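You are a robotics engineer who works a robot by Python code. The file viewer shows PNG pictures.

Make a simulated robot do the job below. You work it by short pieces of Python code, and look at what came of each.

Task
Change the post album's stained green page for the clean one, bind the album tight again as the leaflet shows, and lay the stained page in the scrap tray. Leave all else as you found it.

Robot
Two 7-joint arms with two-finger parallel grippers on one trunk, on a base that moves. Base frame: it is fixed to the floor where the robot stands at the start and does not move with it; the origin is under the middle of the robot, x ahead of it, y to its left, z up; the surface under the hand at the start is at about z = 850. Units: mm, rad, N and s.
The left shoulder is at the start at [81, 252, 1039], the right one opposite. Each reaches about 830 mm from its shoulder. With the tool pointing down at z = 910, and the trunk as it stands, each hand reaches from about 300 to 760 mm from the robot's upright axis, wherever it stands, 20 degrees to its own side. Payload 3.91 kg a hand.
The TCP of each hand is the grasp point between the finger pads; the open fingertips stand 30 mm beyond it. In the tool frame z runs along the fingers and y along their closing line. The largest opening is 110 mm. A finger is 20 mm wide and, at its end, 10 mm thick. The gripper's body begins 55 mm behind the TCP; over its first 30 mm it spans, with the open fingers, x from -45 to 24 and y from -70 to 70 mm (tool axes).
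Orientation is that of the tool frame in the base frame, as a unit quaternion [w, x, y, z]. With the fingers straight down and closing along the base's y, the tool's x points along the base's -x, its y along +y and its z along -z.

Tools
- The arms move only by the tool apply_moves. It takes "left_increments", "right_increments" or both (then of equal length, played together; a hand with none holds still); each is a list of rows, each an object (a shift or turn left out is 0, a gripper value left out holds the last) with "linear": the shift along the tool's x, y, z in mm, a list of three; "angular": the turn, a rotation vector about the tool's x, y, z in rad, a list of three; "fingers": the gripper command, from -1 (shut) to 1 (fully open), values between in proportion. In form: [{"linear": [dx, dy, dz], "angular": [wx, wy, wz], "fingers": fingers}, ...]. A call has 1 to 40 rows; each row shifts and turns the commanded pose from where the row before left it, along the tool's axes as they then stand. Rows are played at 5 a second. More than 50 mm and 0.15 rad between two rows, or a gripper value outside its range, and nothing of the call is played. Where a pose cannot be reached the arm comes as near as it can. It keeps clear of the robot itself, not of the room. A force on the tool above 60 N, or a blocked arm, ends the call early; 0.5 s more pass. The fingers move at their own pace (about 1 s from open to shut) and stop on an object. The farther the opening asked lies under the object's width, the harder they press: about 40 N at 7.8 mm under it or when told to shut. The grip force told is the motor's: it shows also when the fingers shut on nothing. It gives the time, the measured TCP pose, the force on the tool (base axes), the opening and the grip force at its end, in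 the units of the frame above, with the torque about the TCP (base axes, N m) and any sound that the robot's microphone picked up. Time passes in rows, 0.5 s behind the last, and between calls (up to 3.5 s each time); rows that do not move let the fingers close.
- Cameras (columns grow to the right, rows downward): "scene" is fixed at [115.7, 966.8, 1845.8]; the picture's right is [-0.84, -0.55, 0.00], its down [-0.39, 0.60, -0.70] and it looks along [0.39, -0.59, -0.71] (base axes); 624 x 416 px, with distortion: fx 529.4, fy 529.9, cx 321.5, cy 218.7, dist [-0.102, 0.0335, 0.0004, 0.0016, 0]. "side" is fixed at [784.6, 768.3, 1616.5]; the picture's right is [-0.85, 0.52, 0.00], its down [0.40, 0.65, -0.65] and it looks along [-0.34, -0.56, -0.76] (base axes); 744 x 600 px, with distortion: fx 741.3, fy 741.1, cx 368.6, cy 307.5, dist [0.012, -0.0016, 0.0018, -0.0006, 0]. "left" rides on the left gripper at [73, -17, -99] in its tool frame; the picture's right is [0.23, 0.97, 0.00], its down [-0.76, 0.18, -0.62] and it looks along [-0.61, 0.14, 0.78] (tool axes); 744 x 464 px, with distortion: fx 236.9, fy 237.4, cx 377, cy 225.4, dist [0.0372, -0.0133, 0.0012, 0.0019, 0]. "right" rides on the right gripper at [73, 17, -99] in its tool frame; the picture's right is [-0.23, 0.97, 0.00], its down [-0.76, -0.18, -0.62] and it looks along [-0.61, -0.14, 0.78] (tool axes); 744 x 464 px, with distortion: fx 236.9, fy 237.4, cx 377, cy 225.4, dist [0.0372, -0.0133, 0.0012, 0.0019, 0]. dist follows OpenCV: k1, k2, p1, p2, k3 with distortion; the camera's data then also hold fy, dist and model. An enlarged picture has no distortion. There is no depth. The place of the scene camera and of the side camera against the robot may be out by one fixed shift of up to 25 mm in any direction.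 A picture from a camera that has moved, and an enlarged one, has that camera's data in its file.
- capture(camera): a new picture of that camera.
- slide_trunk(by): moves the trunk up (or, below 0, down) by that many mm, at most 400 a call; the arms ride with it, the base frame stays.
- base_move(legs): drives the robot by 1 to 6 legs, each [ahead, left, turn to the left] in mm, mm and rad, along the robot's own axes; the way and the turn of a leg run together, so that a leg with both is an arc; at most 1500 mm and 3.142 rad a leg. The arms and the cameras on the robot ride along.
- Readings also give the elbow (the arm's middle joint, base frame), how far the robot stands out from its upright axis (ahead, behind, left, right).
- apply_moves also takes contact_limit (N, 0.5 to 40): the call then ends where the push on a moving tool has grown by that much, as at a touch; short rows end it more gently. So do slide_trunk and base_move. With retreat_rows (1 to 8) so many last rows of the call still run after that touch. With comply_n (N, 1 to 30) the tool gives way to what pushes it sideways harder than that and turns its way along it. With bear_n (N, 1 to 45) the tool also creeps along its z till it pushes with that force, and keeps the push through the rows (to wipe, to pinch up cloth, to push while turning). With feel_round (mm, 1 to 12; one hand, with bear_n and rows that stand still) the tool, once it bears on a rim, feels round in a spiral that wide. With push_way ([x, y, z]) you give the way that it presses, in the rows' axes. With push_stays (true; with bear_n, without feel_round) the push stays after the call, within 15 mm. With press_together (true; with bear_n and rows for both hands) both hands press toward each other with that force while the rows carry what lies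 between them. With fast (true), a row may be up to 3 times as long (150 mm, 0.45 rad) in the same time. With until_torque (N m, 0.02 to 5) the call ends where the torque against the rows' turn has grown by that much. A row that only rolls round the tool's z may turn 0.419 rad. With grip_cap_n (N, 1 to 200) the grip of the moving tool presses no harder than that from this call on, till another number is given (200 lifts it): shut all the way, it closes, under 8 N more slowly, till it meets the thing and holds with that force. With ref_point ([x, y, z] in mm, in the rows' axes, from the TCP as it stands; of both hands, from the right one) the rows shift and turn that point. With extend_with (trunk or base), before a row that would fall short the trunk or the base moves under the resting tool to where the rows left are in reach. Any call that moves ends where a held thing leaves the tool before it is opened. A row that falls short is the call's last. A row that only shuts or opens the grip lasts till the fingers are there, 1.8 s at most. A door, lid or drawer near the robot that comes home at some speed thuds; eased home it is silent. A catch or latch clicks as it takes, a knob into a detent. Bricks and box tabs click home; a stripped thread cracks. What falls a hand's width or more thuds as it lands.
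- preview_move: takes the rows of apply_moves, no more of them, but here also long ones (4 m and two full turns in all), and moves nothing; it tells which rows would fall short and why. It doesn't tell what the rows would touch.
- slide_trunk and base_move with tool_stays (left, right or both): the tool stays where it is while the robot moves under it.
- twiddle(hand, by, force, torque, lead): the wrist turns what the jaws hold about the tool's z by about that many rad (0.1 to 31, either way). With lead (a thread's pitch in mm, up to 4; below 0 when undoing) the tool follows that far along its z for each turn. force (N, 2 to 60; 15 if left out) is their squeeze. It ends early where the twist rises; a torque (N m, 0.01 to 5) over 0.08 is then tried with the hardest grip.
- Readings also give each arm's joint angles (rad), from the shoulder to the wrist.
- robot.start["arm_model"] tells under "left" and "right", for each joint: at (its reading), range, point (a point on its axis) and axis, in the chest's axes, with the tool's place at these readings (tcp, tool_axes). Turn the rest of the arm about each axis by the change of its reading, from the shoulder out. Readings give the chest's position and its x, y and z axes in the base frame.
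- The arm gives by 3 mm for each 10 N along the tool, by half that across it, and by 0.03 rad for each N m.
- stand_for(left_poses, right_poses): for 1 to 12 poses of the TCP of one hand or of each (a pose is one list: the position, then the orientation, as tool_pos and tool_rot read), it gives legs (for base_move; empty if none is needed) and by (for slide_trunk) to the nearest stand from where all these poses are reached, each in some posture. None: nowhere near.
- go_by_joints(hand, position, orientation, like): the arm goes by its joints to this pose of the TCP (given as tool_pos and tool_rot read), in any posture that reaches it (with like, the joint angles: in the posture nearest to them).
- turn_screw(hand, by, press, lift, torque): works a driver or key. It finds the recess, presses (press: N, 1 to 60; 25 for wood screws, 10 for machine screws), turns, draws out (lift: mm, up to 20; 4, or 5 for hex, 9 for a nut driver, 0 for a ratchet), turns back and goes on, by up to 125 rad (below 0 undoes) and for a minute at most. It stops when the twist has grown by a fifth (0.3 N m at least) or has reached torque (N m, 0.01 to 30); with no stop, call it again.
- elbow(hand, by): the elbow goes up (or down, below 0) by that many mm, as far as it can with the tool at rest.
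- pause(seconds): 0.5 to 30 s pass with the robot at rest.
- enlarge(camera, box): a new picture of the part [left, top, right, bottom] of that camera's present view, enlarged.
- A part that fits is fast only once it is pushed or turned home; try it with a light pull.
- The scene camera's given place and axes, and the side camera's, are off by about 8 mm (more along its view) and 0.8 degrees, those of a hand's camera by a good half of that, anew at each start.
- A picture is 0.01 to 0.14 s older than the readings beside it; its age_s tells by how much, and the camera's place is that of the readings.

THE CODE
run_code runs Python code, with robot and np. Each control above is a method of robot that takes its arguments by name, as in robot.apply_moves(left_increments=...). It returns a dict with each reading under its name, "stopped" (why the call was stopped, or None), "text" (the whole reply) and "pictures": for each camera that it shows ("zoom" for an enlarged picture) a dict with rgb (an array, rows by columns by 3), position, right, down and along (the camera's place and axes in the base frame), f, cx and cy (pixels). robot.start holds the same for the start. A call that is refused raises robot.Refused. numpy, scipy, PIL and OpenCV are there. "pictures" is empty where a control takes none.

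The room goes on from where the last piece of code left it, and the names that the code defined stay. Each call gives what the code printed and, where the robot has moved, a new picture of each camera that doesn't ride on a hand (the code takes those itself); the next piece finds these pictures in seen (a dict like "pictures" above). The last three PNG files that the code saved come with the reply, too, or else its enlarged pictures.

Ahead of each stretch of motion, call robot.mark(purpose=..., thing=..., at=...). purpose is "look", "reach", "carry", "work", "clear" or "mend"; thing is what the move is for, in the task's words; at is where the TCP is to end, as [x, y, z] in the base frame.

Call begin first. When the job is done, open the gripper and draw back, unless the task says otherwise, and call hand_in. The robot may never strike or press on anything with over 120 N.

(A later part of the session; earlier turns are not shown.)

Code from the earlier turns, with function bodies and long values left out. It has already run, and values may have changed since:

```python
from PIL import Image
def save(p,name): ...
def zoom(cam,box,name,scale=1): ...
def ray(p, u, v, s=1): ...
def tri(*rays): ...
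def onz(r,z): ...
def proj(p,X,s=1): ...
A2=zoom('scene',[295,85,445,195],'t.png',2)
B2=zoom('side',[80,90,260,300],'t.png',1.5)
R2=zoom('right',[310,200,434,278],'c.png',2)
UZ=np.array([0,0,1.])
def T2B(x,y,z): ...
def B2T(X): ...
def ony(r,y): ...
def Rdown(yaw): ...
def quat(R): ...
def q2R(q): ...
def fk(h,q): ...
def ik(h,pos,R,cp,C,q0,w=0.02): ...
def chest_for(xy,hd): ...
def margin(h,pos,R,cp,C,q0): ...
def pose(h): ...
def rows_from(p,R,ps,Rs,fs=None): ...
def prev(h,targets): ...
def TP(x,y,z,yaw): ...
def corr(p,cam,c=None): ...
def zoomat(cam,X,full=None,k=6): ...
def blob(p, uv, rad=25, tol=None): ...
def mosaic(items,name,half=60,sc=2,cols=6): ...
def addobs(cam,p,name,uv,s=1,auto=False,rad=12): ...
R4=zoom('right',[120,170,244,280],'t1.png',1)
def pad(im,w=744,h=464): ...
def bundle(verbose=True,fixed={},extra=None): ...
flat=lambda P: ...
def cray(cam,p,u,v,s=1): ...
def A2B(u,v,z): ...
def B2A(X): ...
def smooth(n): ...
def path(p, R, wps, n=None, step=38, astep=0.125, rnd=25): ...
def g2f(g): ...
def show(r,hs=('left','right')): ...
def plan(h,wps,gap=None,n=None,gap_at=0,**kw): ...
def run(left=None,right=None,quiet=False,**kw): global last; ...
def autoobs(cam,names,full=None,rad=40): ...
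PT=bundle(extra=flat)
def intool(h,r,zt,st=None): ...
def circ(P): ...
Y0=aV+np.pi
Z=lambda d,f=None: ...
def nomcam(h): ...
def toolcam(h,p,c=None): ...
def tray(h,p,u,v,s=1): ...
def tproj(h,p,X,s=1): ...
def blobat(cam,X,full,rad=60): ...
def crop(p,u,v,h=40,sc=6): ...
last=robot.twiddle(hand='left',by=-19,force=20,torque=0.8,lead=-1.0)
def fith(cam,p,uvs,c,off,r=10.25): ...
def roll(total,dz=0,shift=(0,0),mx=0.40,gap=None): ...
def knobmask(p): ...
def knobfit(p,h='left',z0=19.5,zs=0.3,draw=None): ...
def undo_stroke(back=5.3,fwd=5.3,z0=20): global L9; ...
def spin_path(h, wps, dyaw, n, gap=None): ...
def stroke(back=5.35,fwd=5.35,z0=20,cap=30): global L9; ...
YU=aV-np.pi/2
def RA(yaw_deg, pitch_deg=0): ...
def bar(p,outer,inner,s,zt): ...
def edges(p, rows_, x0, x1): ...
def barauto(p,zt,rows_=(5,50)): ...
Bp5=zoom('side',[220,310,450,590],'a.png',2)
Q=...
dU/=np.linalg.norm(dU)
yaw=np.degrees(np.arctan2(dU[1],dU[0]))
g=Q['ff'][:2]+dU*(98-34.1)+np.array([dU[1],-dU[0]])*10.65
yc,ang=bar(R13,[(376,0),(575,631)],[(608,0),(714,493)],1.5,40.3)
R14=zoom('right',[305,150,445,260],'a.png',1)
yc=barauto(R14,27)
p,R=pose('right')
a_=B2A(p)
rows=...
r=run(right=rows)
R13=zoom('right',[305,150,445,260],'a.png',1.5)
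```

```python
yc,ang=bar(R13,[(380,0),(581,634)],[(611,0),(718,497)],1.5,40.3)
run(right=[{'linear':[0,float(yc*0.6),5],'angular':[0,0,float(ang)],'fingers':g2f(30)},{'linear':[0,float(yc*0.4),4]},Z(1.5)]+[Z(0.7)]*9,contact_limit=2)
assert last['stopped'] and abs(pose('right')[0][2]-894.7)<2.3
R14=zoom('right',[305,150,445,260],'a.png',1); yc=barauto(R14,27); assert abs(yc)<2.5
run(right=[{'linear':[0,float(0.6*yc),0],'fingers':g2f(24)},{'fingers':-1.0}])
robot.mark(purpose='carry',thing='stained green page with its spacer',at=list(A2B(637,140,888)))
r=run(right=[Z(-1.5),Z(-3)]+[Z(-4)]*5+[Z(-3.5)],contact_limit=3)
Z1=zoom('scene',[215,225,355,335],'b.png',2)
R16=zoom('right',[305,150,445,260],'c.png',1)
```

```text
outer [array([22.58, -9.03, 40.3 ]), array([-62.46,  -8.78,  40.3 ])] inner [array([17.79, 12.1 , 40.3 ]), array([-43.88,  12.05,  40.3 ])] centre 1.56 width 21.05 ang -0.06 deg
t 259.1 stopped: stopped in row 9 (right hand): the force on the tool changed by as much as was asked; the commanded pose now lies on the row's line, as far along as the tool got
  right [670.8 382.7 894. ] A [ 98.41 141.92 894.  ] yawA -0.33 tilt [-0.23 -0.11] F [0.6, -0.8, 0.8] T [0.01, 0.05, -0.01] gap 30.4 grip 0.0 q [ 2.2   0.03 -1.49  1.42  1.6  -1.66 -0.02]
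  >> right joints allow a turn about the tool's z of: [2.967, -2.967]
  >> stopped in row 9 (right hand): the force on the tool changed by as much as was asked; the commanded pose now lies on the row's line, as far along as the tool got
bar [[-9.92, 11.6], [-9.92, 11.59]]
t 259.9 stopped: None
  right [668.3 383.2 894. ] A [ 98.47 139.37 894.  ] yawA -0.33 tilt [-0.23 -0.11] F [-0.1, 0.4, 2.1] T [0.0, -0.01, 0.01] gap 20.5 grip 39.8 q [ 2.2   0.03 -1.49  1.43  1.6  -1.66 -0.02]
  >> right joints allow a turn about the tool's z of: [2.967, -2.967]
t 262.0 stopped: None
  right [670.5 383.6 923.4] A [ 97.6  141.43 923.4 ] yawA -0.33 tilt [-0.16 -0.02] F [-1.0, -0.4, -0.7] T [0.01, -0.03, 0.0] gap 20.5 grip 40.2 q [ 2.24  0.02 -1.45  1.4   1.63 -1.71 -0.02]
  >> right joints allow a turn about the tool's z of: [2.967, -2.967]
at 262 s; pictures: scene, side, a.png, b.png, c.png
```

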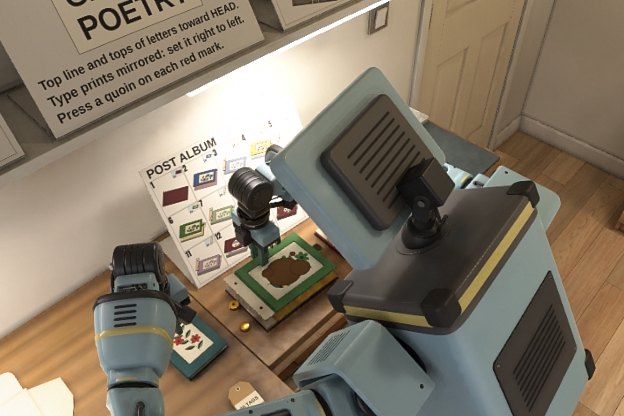

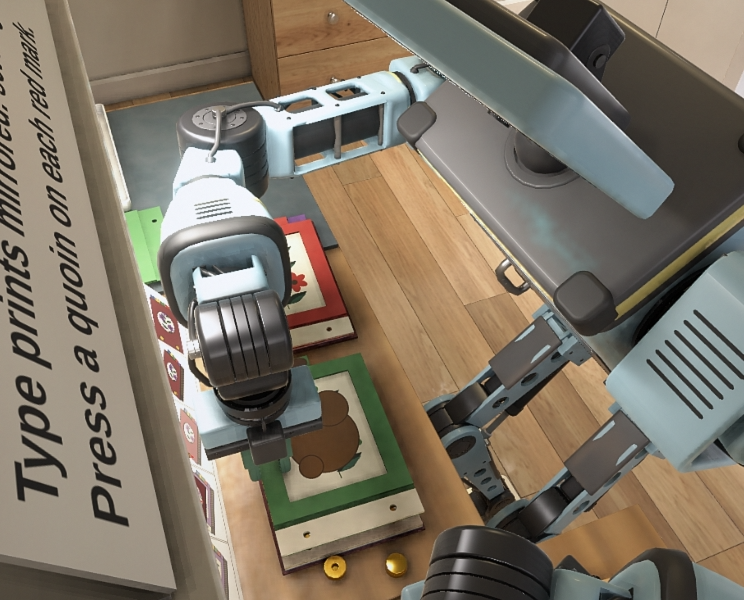

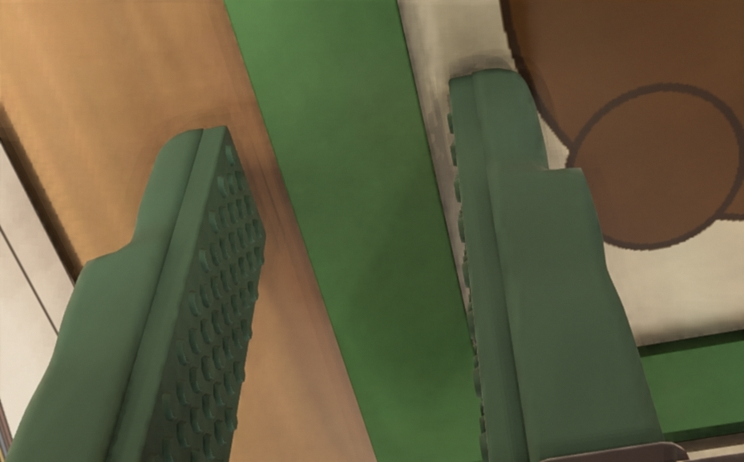

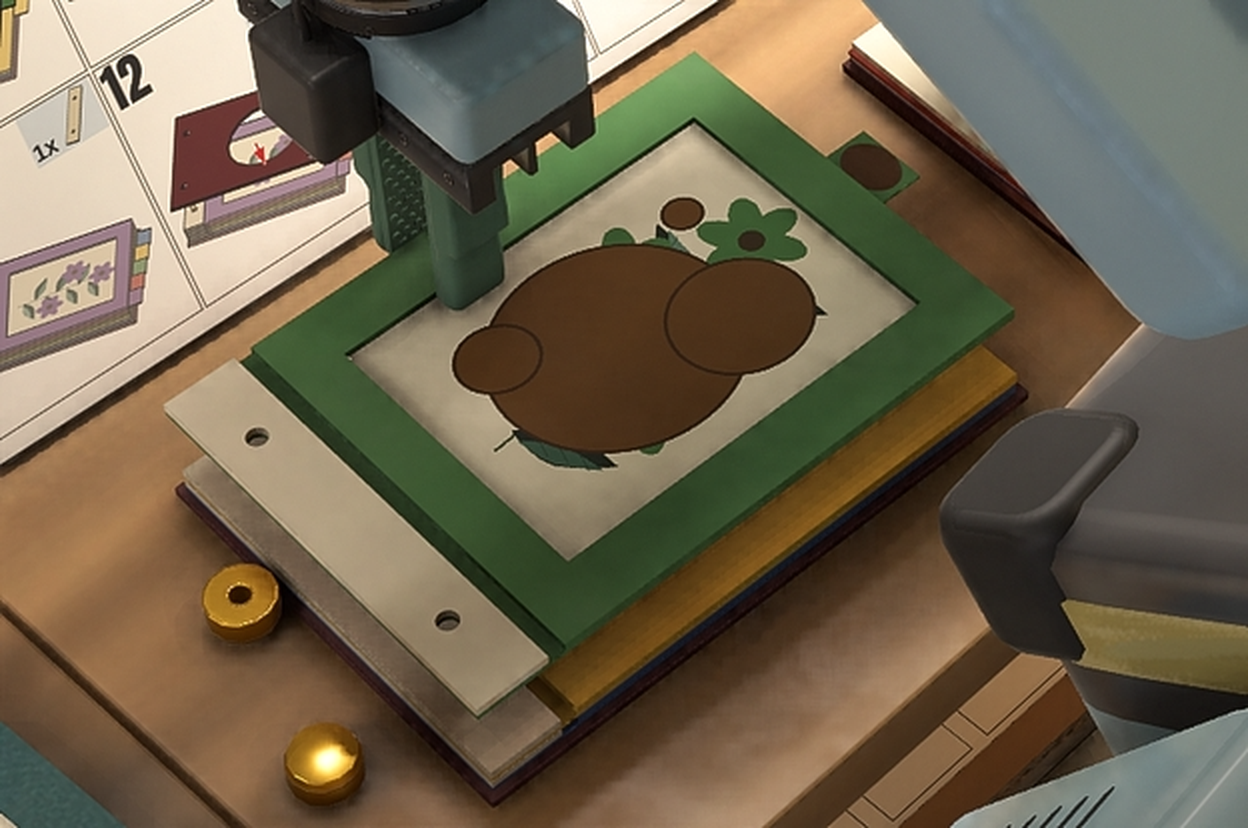

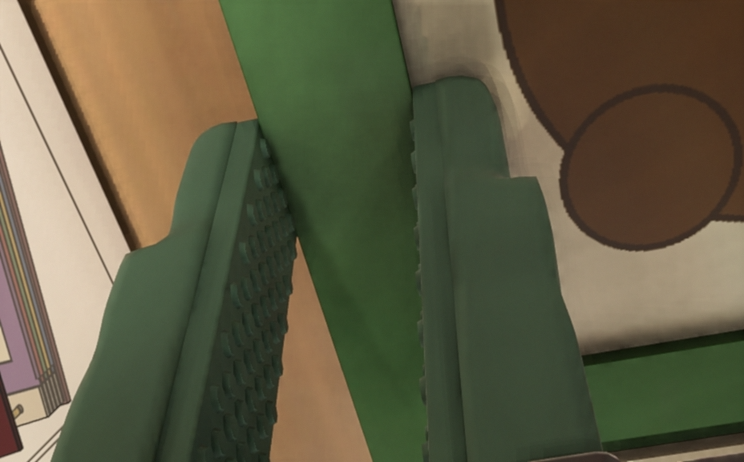

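```python
rows=plan('right',[(A2B(128,141,923),RA(-0.3)),(A2B(200,139,910),RA(0)),(A2B(605,140,909),RA(0)),(A2B(637,140,894),RA(0))],n=16,rnd=12)
print(np.round([np.linalg.norm(r['linear']) for r in rows]))
r=run(right=rows); assert r['stopped'] is None and r['right_finger_gap']>19
run(right=[Z(1.5),Z(1.2)]+[Z(0.8)]*12,contact_limit=2)
Bs=zoom('side',[130,110,350,290],'a.png',1.5)
PR6=robot.capture(camera='right')['pictures']['right']; save(PR6,'b.png')
```

```text
[ 6. 19. 31. 42. 43. 44. 44. 44. 44. 44. 44. 44. 42. 30. 19.  6.]
t 264.3 stopped: stopped in row 10 (right hand): the held thing left the tool; the commanded pose is now the measured one
  right [603.9 107.4 908.8] A [381.68 137.42 908.8 ] yawA -0.33 tilt [-0.32 -0.04] F [-0.2, -0.2, 0.0] T [-0.02, 0.02, -0.04] gap 0.1 grip 28.7 q [ 2.16  0.88 -1.38  2.09  1.67 -1.74 -0.21]
  >> right joints allow a turn about the tool's z of: [3.142, -2.793]
  >> stopped in row 10 (right hand): the held thing left the tool; the commanded pose is now the measured one
Traceback (most recent call last):
  File "code71", line 3, in <module>
    r=run(right=rows); assert r['stopped'] is None and r['right_finger_gap']>19
                              ^^^^^^^^^^^^^^^^^^^^^^^^^^^^^^^^^^^^^^^^^^^^^^^^^
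AssertionError
at 264 s; pictures: scene, side
```

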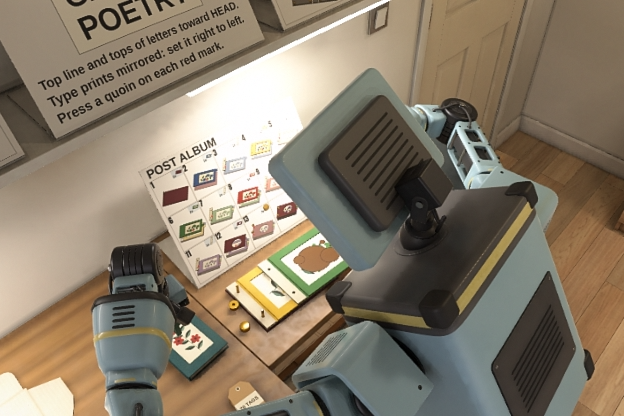

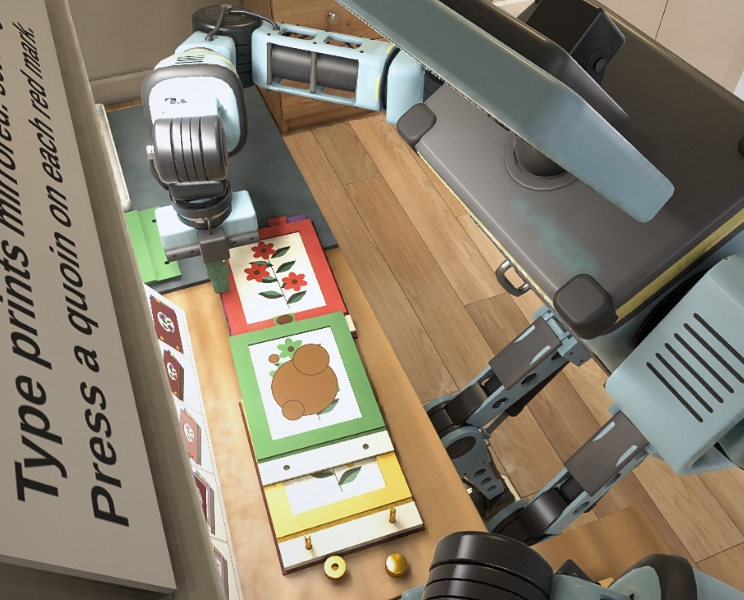

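```python
print(last['text'][-420:])
Bp5=zoom('side',[205,270,435,520],'a.png',2)
Z1=zoom('scene',[225,215,365,325],'b.png',2)
PR6=robot.capture(camera='right')['pictures']['right']; Image.fromarray(PR6['rgb']).resize((1488,928),Image.LANCZOS).save('c.png')
```

```text
allow a turn about the tool's z of: [3.142, -2.793]
trunk travel left (down, up): [-298.0, 216.0]
robot x, y, heading: [171.1, 355.6, -0.076]
stands out: [512.0, 316.0, 617.0, 558.0]
chest position: [236.1, 353.0, 1048.0]
chest axes: [[0.8294, -0.0636, -0.555], [0.0762, 0.9971, -0.0004], [0.5534, -0.0419, 0.8318]]
stopped in row 10 (right hand): the held thing left the tool; the commanded pose is now the measured one
at 264 s; pictures: a.png, b.png, c.png
```

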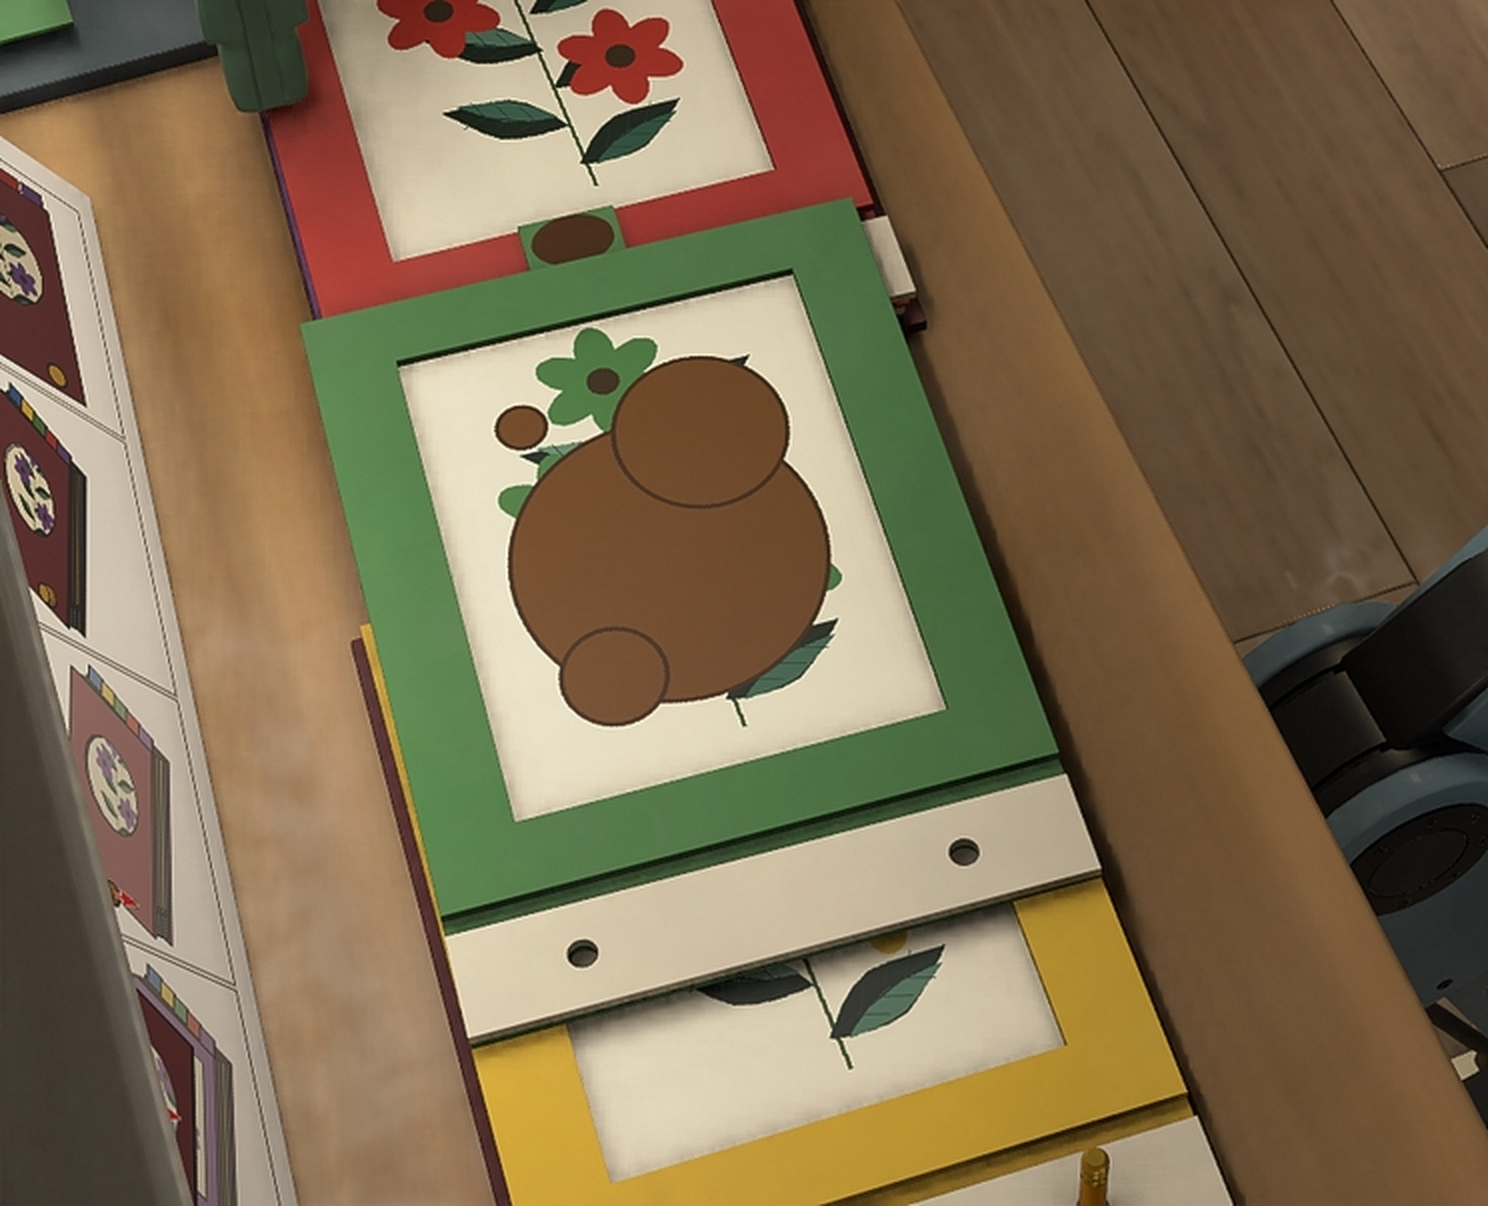

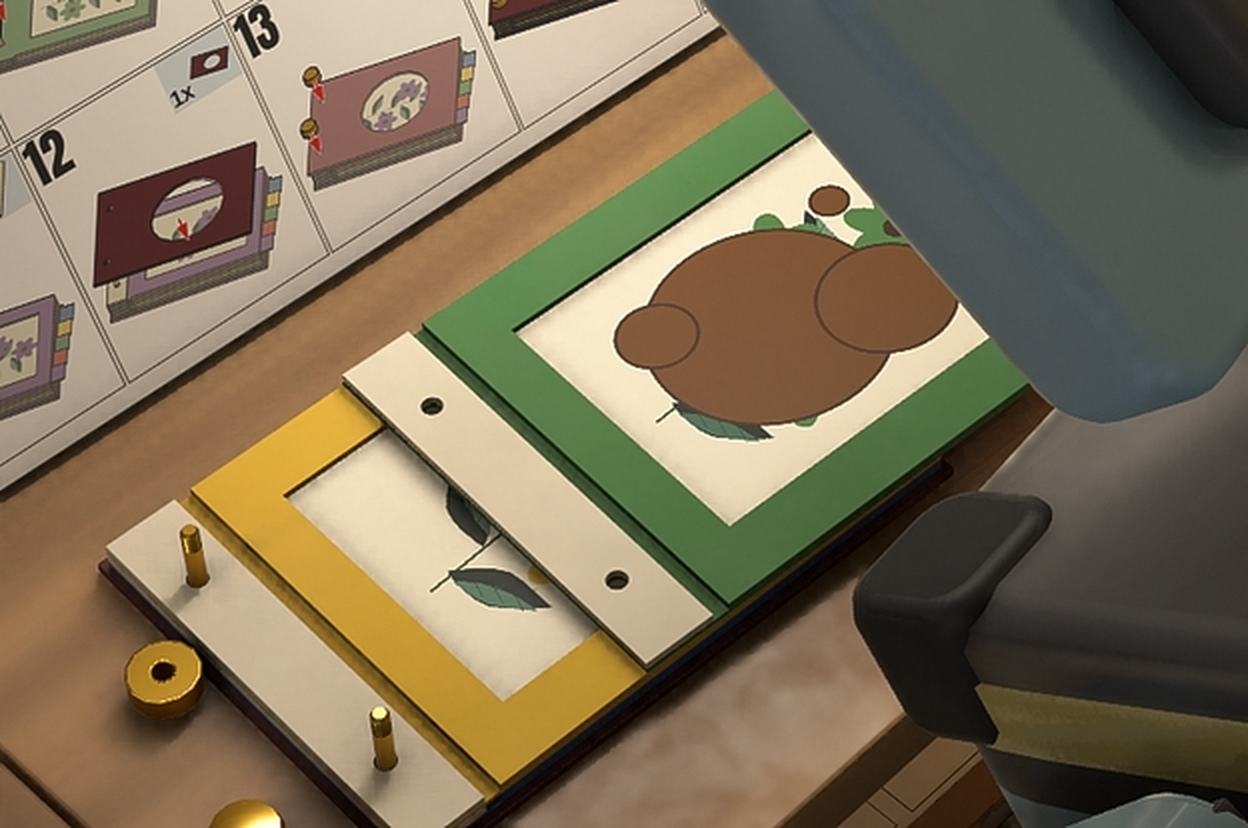

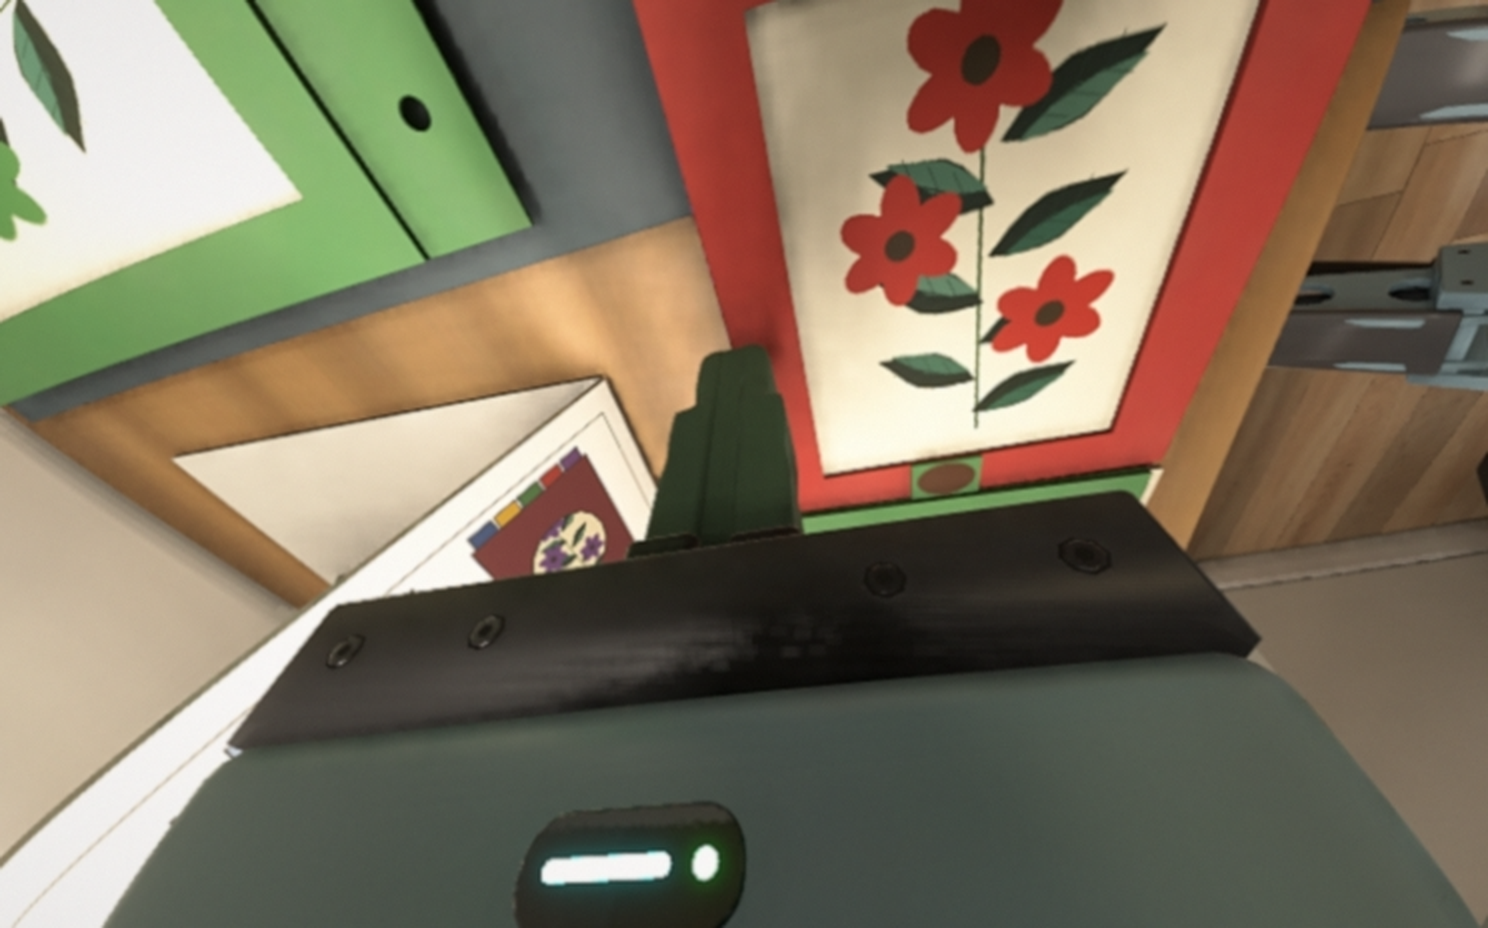

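```python
ff=tri(cray('side',Bp5,442,916,2),cray('scene',Z1,422,325,2)); fn=tri(cray('side',Bp5,1058,753,2),cray('scene',Z1,726,602,2)); print(B2A(ff[0]),ff[1],B2A(fn[0]),fn[1])
ff=B2A(ff[0]); ft=B2A(onz(cray('side',Bp5,301,324,2),868.5)); print(ft)
dU=(ft-ff)[:2]; dU/=np.linalg.norm(dU); yaw=np.degrees(np.arctan2(dU[1],dU[0])); g=ff[:2]+dU*(98-34.1)+np.array([dU[1],-dU[0]])*10.65; print(yaw,g)
robot.mark(purpose='mend',thing='stained green page',at=list(A2B(g[0],g[1],895)))
run(right=plan('right',[(A2B(g[0]+25,g[1],912),RA(yaw)),(A2B(g[0],g[1],906),RA(yaw))],gap=34,rnd=10,n=7))
R13=zoom('right',[305,150,445,260],'a.png',1.5)
```

```text
[126.12 150.48 866.98] [0.4, 0.4] [121.48   3.69 868.57] [0.1, 0.1]
[304.37 145.67 868.5 ]
-1.5461529007688353 [189.71 138.11]
t 266.0 stopped: None
  right [646.4 295.1 906.4] A [189.23 137.45 906.4 ] yawA -1.79 tilt [-0.09  0.07] F [-0.2, 0.2, 0.6] T [0.0, 0.03, -0.01] gap 33.9 grip 0.0 q [ 2.19  0.3  -1.44  1.73  1.63 -1.7   0.04]
  >> right joints allow a turn about the tool's z of: [2.967, -2.967]
at 266 s; pictures: scene, side, a.png
```

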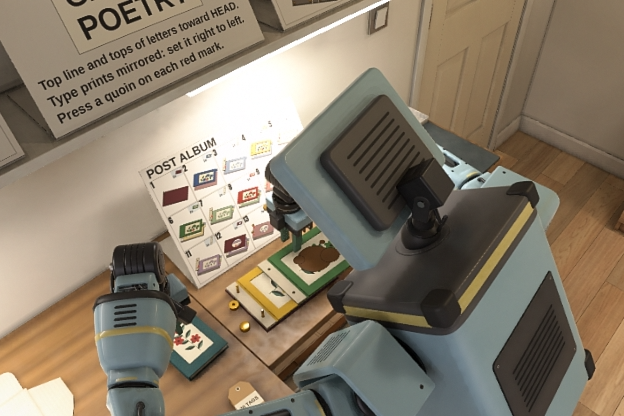

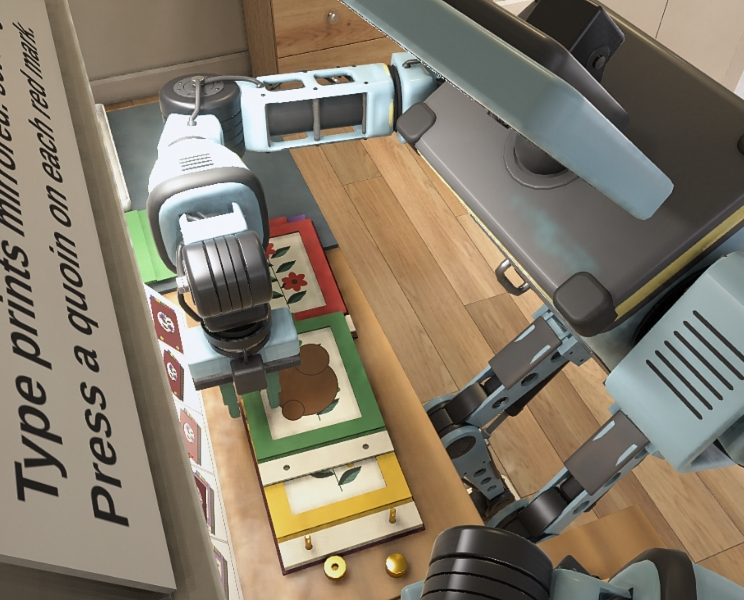

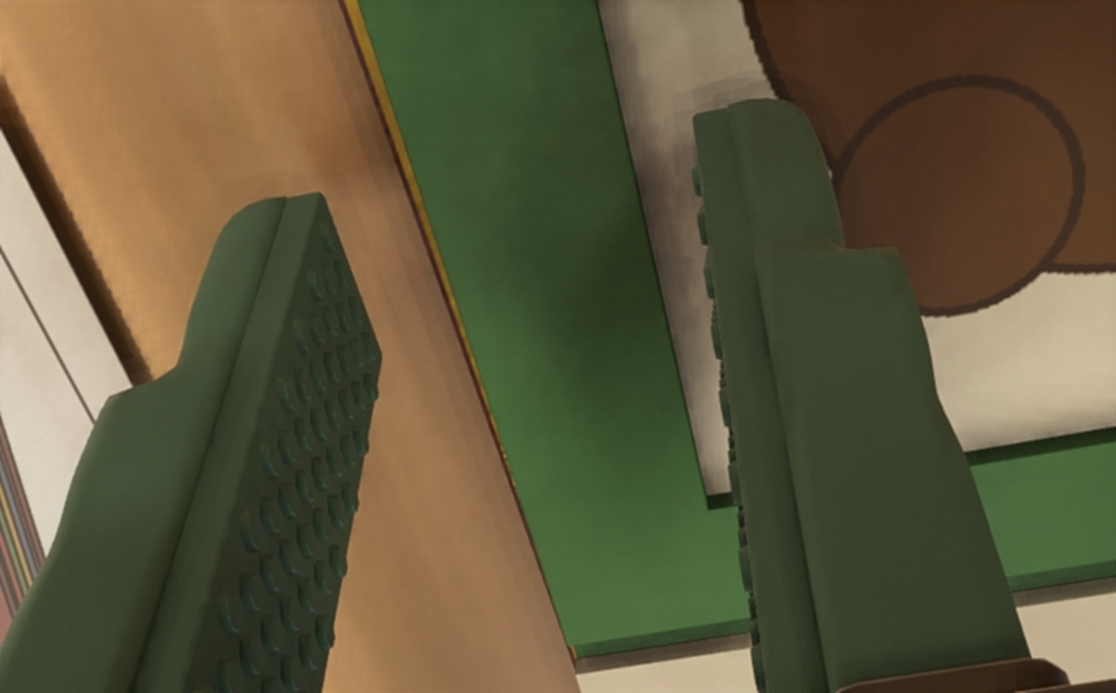

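```python
yc,ang=bar(R13,[(358,0),(570,647)],[(597,0),(709,509)],1.5,38.6)
run(right=[{'linear':[0,float(yc*0.6),5],'angular':[0,0,float(ang)],'fingers':g2f(30)},{'linear':[0,float(yc*0.4),3]},Z(1)]+[Z(0.7)]*9,contact_limit=2)
assert last['stopped'] and abs(pose('right')[0][2]-895)<2.3
R14=zoom('right',[305,150,445,260],'a.png',1); yc2=barauto(R14,27); yc2=float(np.clip(yc2,-1,1))
run(right=[{'linear':[0,float(0.6*yc2),0],'fingers':g2f(24)},{'fingers':-1.0}])
robot.mark(purpose='carry',thing='stained green page with its spacer',at=list(A2B(637,140,888)))
p,R=pose('right'); a_=B2A(p)
rows=[Z(-2),Z(-2.5)]+plan('right',[(A2B(250,139,a_[2]+1.5),RA(-1,1)),(A2B(345,139,a_[2]+6.5),RA(0,0.7)),(A2B(600,140,a_[2]+8),RA(0)),(A2B(637,140,a_[2]-6),RA(0))],n=16,rnd=8)
r=run(right=rows); assert r['stopped'] is None and r['right_finger_gap']>19
run(right=[Z(1.5),Z(1.2)]+[Z(0.8)]*12,contact_limit=2)
Bs=zoom('side',[130,110,350,290],'a.png',1.5)
PR6=robot.capture(camera='right')['pictures']['right']; save(PR6,'b.png')
```

```text
outer [array([ 23.62, -10.65,  38.6 ]), array([-62.78, -10.29,  38.6 ])] inner [array([18.72, 10.94, 38.6 ]), array([-44.06,  10.82,  38.6 ])] centre 0.18 width 21.46 ang -0.06 deg
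t 268.4 stopped: stopped in row 9 (right hand): the force on the tool changed by as much as was asked; the commanded pose now lies on the row's line, as far along as the tool got
  right [645.8 294.2 895.9] A [190.24 137.07 895.9 ] yawA -1.79 tilt [-0.09  0.07] F [0.3, 0.5, 1.6] T [-0.03, 0.03, 0.04] gap 30.0 grip 0.1 q [ 2.18  0.31 -1.45  1.74  1.61 -1.69  0.04]
  >> right joints allow a turn about the tool's z of: [2.967, -2.967]
  >> stopped in row 9 (right hand): the force on the tool changed by as much as was asked; the commanded pose now lies on the row's line, as far along as the tool got
bar [[-11.53, 10.11], [-11.33, 10.06]]
t 269.2 stopped: None
  right [646.6 294.7 895.9] A [189.58 137.74 895.9 ] yawA -1.31 tilt [-0.16 -0.02] F [-0.5, -0.1, -0.6] T [0.01, 0.01, 0.03] gap 20.5 grip 40.5 q [ 2.18  0.3  -1.45  1.74  1.61 -1.69  0.03]
  >> right joints allow a turn about the tool's z of: [2.967, -2.967]
t 273.1 stopped: None
  right [ 547.5 -142.1  895.5] A [637.48 137.46 895.5 ] yawA -0.33 tilt [ 0.18 -0.14] F [0.2, -1.0, -1.1] T [-0.01, -0.06, 0.0] gap 20.5 grip 39.7 q [ 2.03  1.51 -1.29  1.99  1.62 -1.72 -0.94]
  >> right joints allow a turn about the tool's z of: [3.84, -1.92]
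t 275.0 stopped: stopped in row 7 (right hand): the force on the tool changed by as much as was asked; the commanded pose now lies on the row's line, as far along as the tool got
  right [ 548.1 -142.9  890.2] A [638.13 138.22 890.2 ] yawA -0.33 tilt [ 0.2 -0.3] F [-0.7, -0.4, -1.2] T [-0.02, -0.04, -0.01] gap 20.5 grip 39.8 q [ 2.02  1.51 -1.29  1.99  1.62 -1.71 -0.94]
  >> right joints allow a turn about the tool's z of: [3.84, -1.92]
  >> stopped in row 7 (right hand): the force on the tool changed by as much as was asked; the commanded pose now lies on the row's line, as far along as the tool got
at 275 s; pictures: scene, side, a.png, b.png
```

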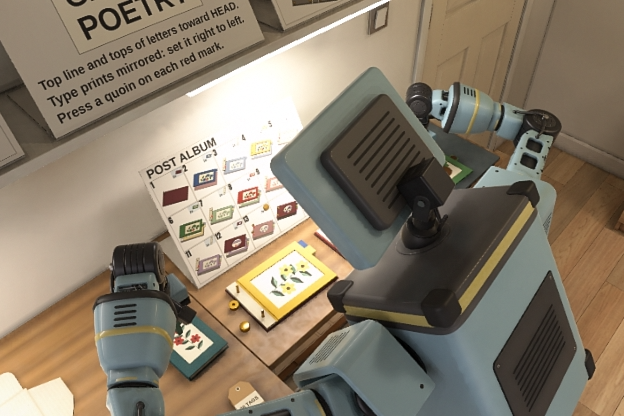

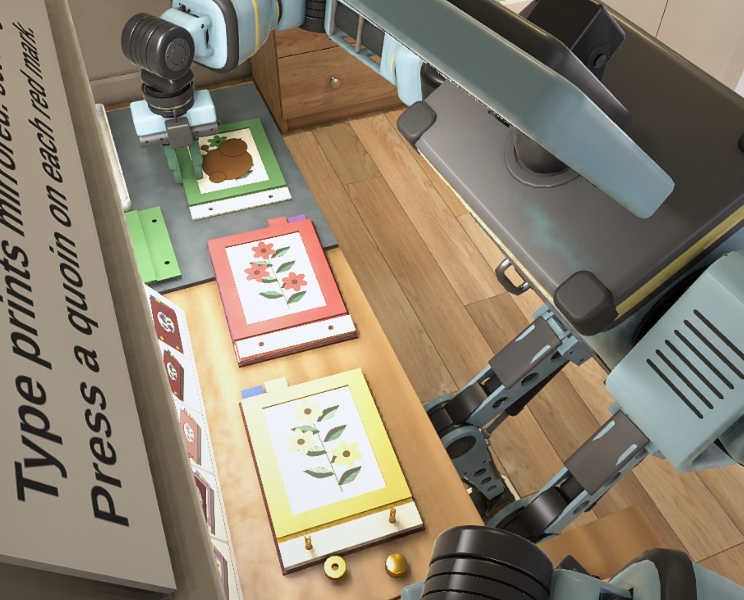

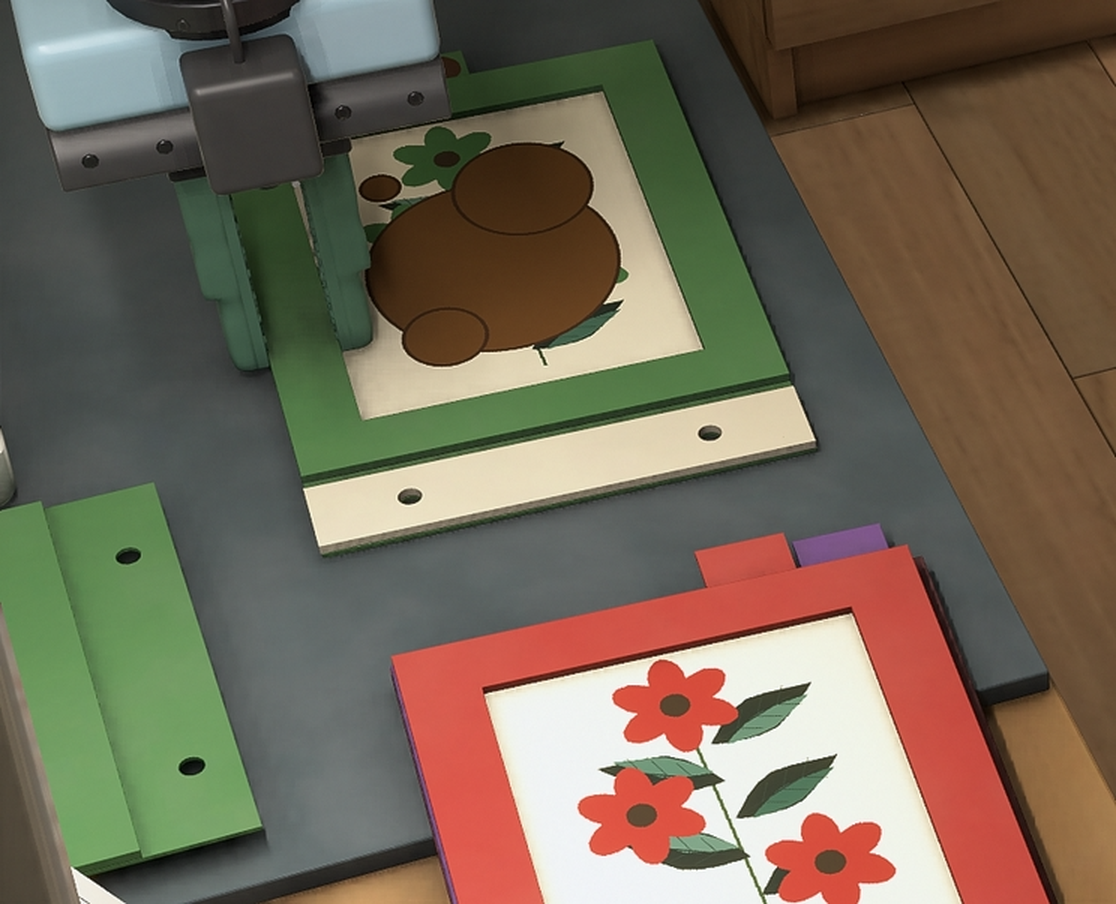

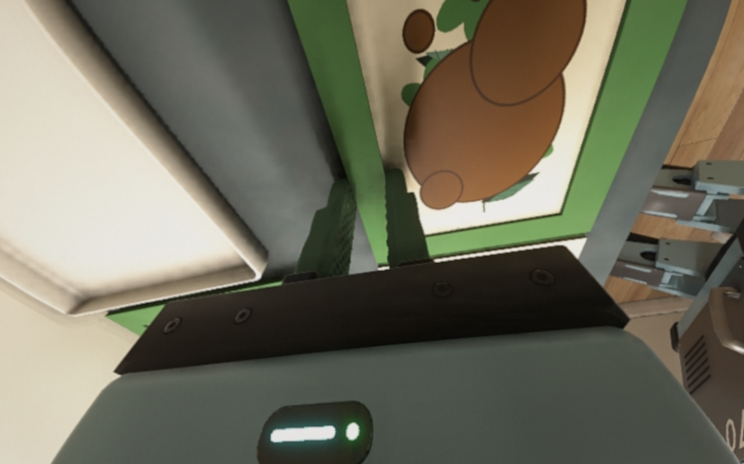

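```python
SG=pose('right')
hm=(PT['h1']+PT['h2'])/2; hl=PT['h1']-PT['h2']; hl[2]=0; hl/=np.linalg.norm(hl); CD=np.cross(hl,UZ); print(hm,CD,np.degrees(np.arctan2(CD[1],CD[0])))
GCL=hm+28.6*CD; GCL[2]=0; YC=np.arctan2(-hl[1],-hl[0]); print(B2T(GCL),np.degrees(YC-YU))
print('rim',tri(cray('scene',A2,662,522,2),cray('side',B2,378,478,1.5)),tri(cray('scene',A2,662,522,2),cray('right',R2,258,492,2),cray('right',R4,168,188)))
def Y(d): return Rdown(YC+np.radians(d))
dy=np.degrees(Y0-2*np.pi-YC); print(dy)
seq=[(GCL+[0,0,910],Y(0)),(GCL+[0,0,895],Y(0)),(T2B(590,85,910),Y(-25)),(T2B(535,130,910),Y(-75)),(T2B(532,200,910),Y(dy)),(A2B(90,78,922),Y(dy)),(A2B(44,78,922),Y(dy)),(A2B(44,78,894),Y(dy))]
print(prev('right',seq))
print(prev('right',seq+[(A2B(15,78,925),Y(dy)),(A2B(15,78,895),Y(dy))]))
```

```text
[637.49 -27.54 865.22] [ 0.98 -0.18  0.  ] -10.128513231563053
[661.33  82.36   0.  ] 2.6190389535933476
rim (array([ 648.76, -120.93,  874.18]), [0.1, 0.1]) (array([ 648.85, -122.26,  873.99]), [0.7, 0.7, 1.0])
-92.61903895359335
every row is in reach
right hand would fall short: row 9 (row 9: the arm would meet the robot's body; short by 4.0 mm and 0.0 rad; another posture of the arm reaches the last pose; with extend_with the robot looks for a place from which the rows are in reach)
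at 275 s; pictures: scene, side
```

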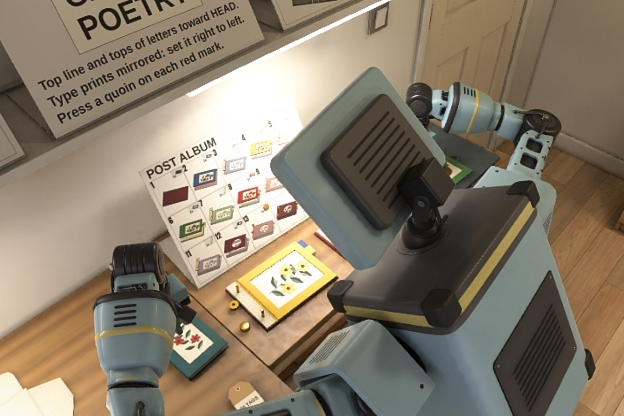

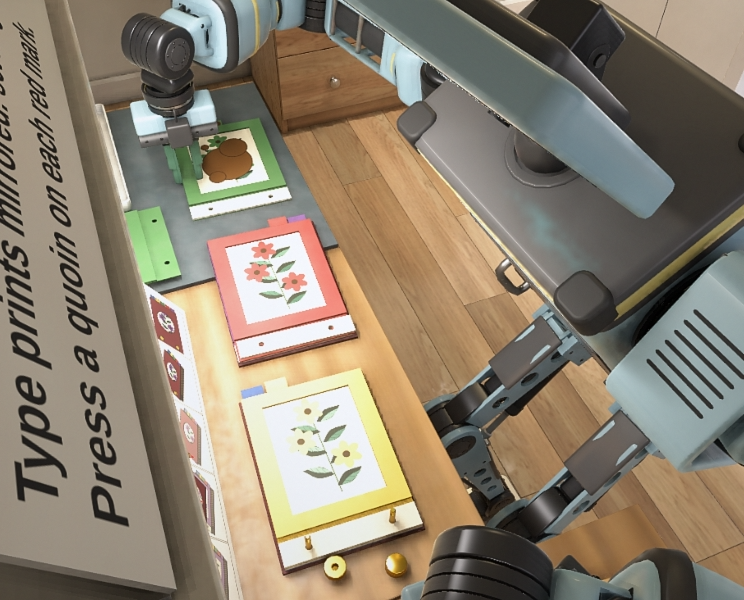

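```python
robot.mark(purpose='clear',thing='stained green page',at=list(A2B(638,138,905)))
run(right=[{'fingers':g2f(30)},Z(-5)],quiet=True)
robot.mark(purpose='reach',thing='clean green page',at=list(GCL+[0,0,895]))
run(right=plan('right',[(T2B(575,-35,915),RA(0)),(GCL+T2B(-10,-10,913),Y(0)),(GCL+[0,0,906],Y(0))],gap=32,rnd=10,n=8))
R13=zoom('right',[305,150,445,260],'a.png',1.5)
PR7=robot.capture(camera='right')['pictures']['right']; Image.fromarray(PR7['rgb']).resize((1488,928),Image.LANCZOS).save('b.png')
```

```text
t 278.0 stopped: None
  right [666.  -32.1 907.4] A [504.04 228.77 907.4 ] yawA 2.61 tilt [0.48 0.06] F [1.0, -0.6, -0.8] T [0.01, -0.04, 0.0] gap 32.7 grip 0.0 q [ 2.07  1.03 -1.28  1.75  1.56 -1.79 -0.76]
  >> right joints allow a turn about the tool's z of: [3.665, -2.094]
at 278 s; pictures: scene, side, a.png, b.png
```

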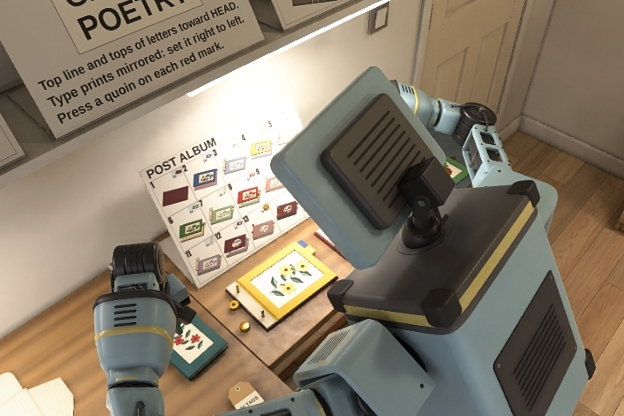

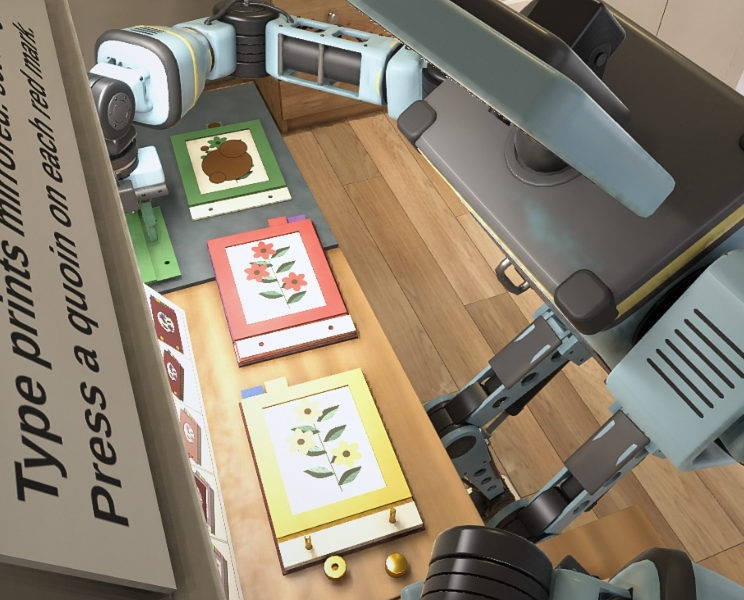

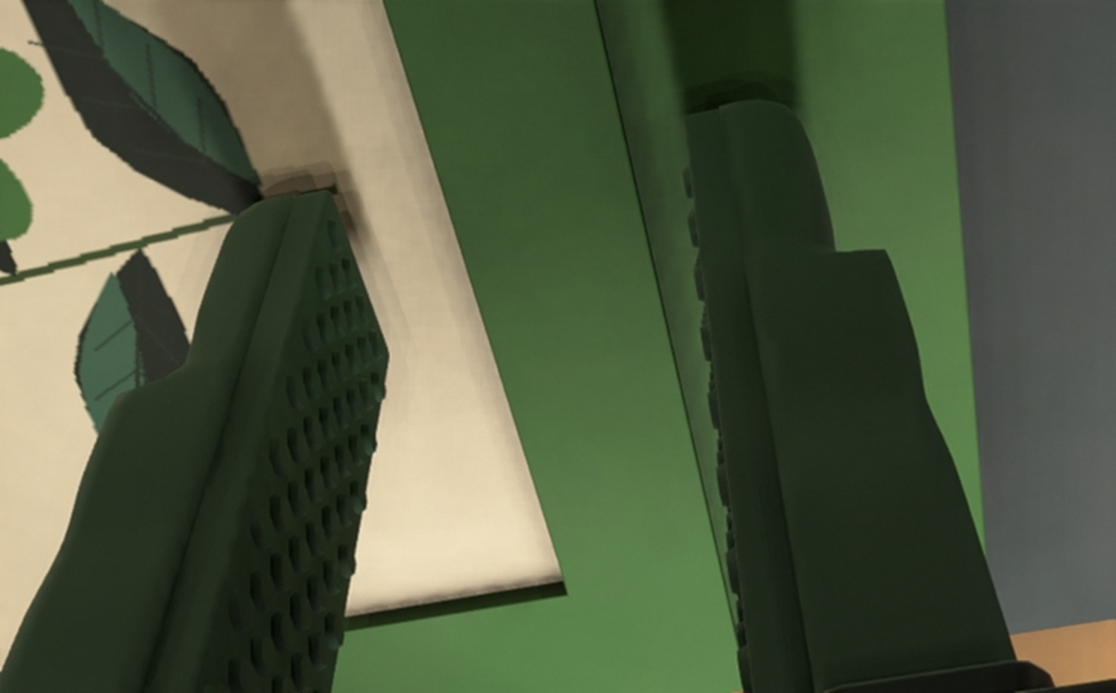

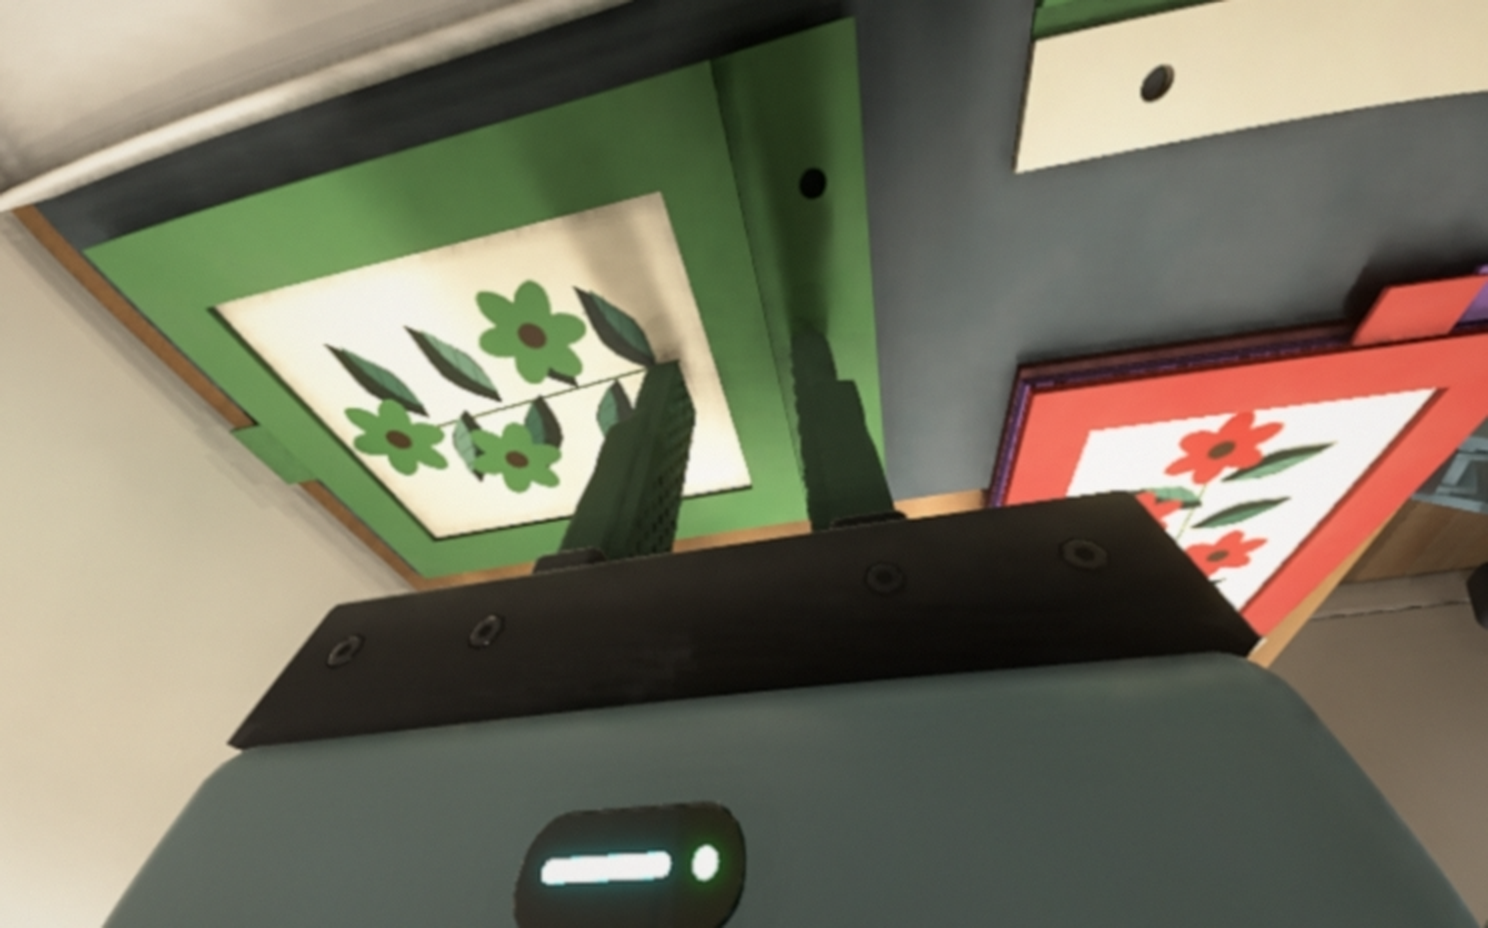

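```python
yc,ang=bar(R13,[(384,0),(567,595)],[(595,0),(735,640)],1.5,39.2)
run(right=[{'linear':[0,float(yc*0.6),5],'angular':[0,0.006,float(ang)],'fingers':g2f(28)},{'linear':[0,float(yc*0.4),3]},Z(1)]+[Z(0.6)]*10,contact_limit=1.8)
R14=zoom('right',[305,150,445,260],'a.png',1.5)
Bs=zoom('side',[100,180,224,300],'b.png',1.5)
```

```text
outer [array([22.88, -8.42, 39.2 ]), array([-54.42,  -8.76,  39.2 ])] inner [array([18.54, 10.72, 39.2 ]), array([-66.73,  10.39,  39.2 ])] centre 1.06 width 19.17 ang 0.24 deg
t 279.7 stopped: stopped in row 6 (right hand): the force on the tool changed by as much as was asked; the commanded pose now lies on the row's line, as far along as the tool got
  right [665.1 -31.8 896.7] A [503.95 227.83 896.7 ] yawA 2.61 tilt [0.48 0.06] F [-0.8, -1.0, 1.1] T [0.03, 0.0, 0.0] gap 28.3 grip 0.1 q [ 2.05  1.03 -1.29  1.76  1.55 -1.77 -0.75]
  >> right joints allow a turn about the tool's z of: [3.665, -2.094]
  >> stopped in row 6 (right hand): the force on the tool changed by as much as was asked; the commanded pose now lies on the row's line, as far along as the tool got
at 280 s; pictures: scene, side, a.png, b.png
```

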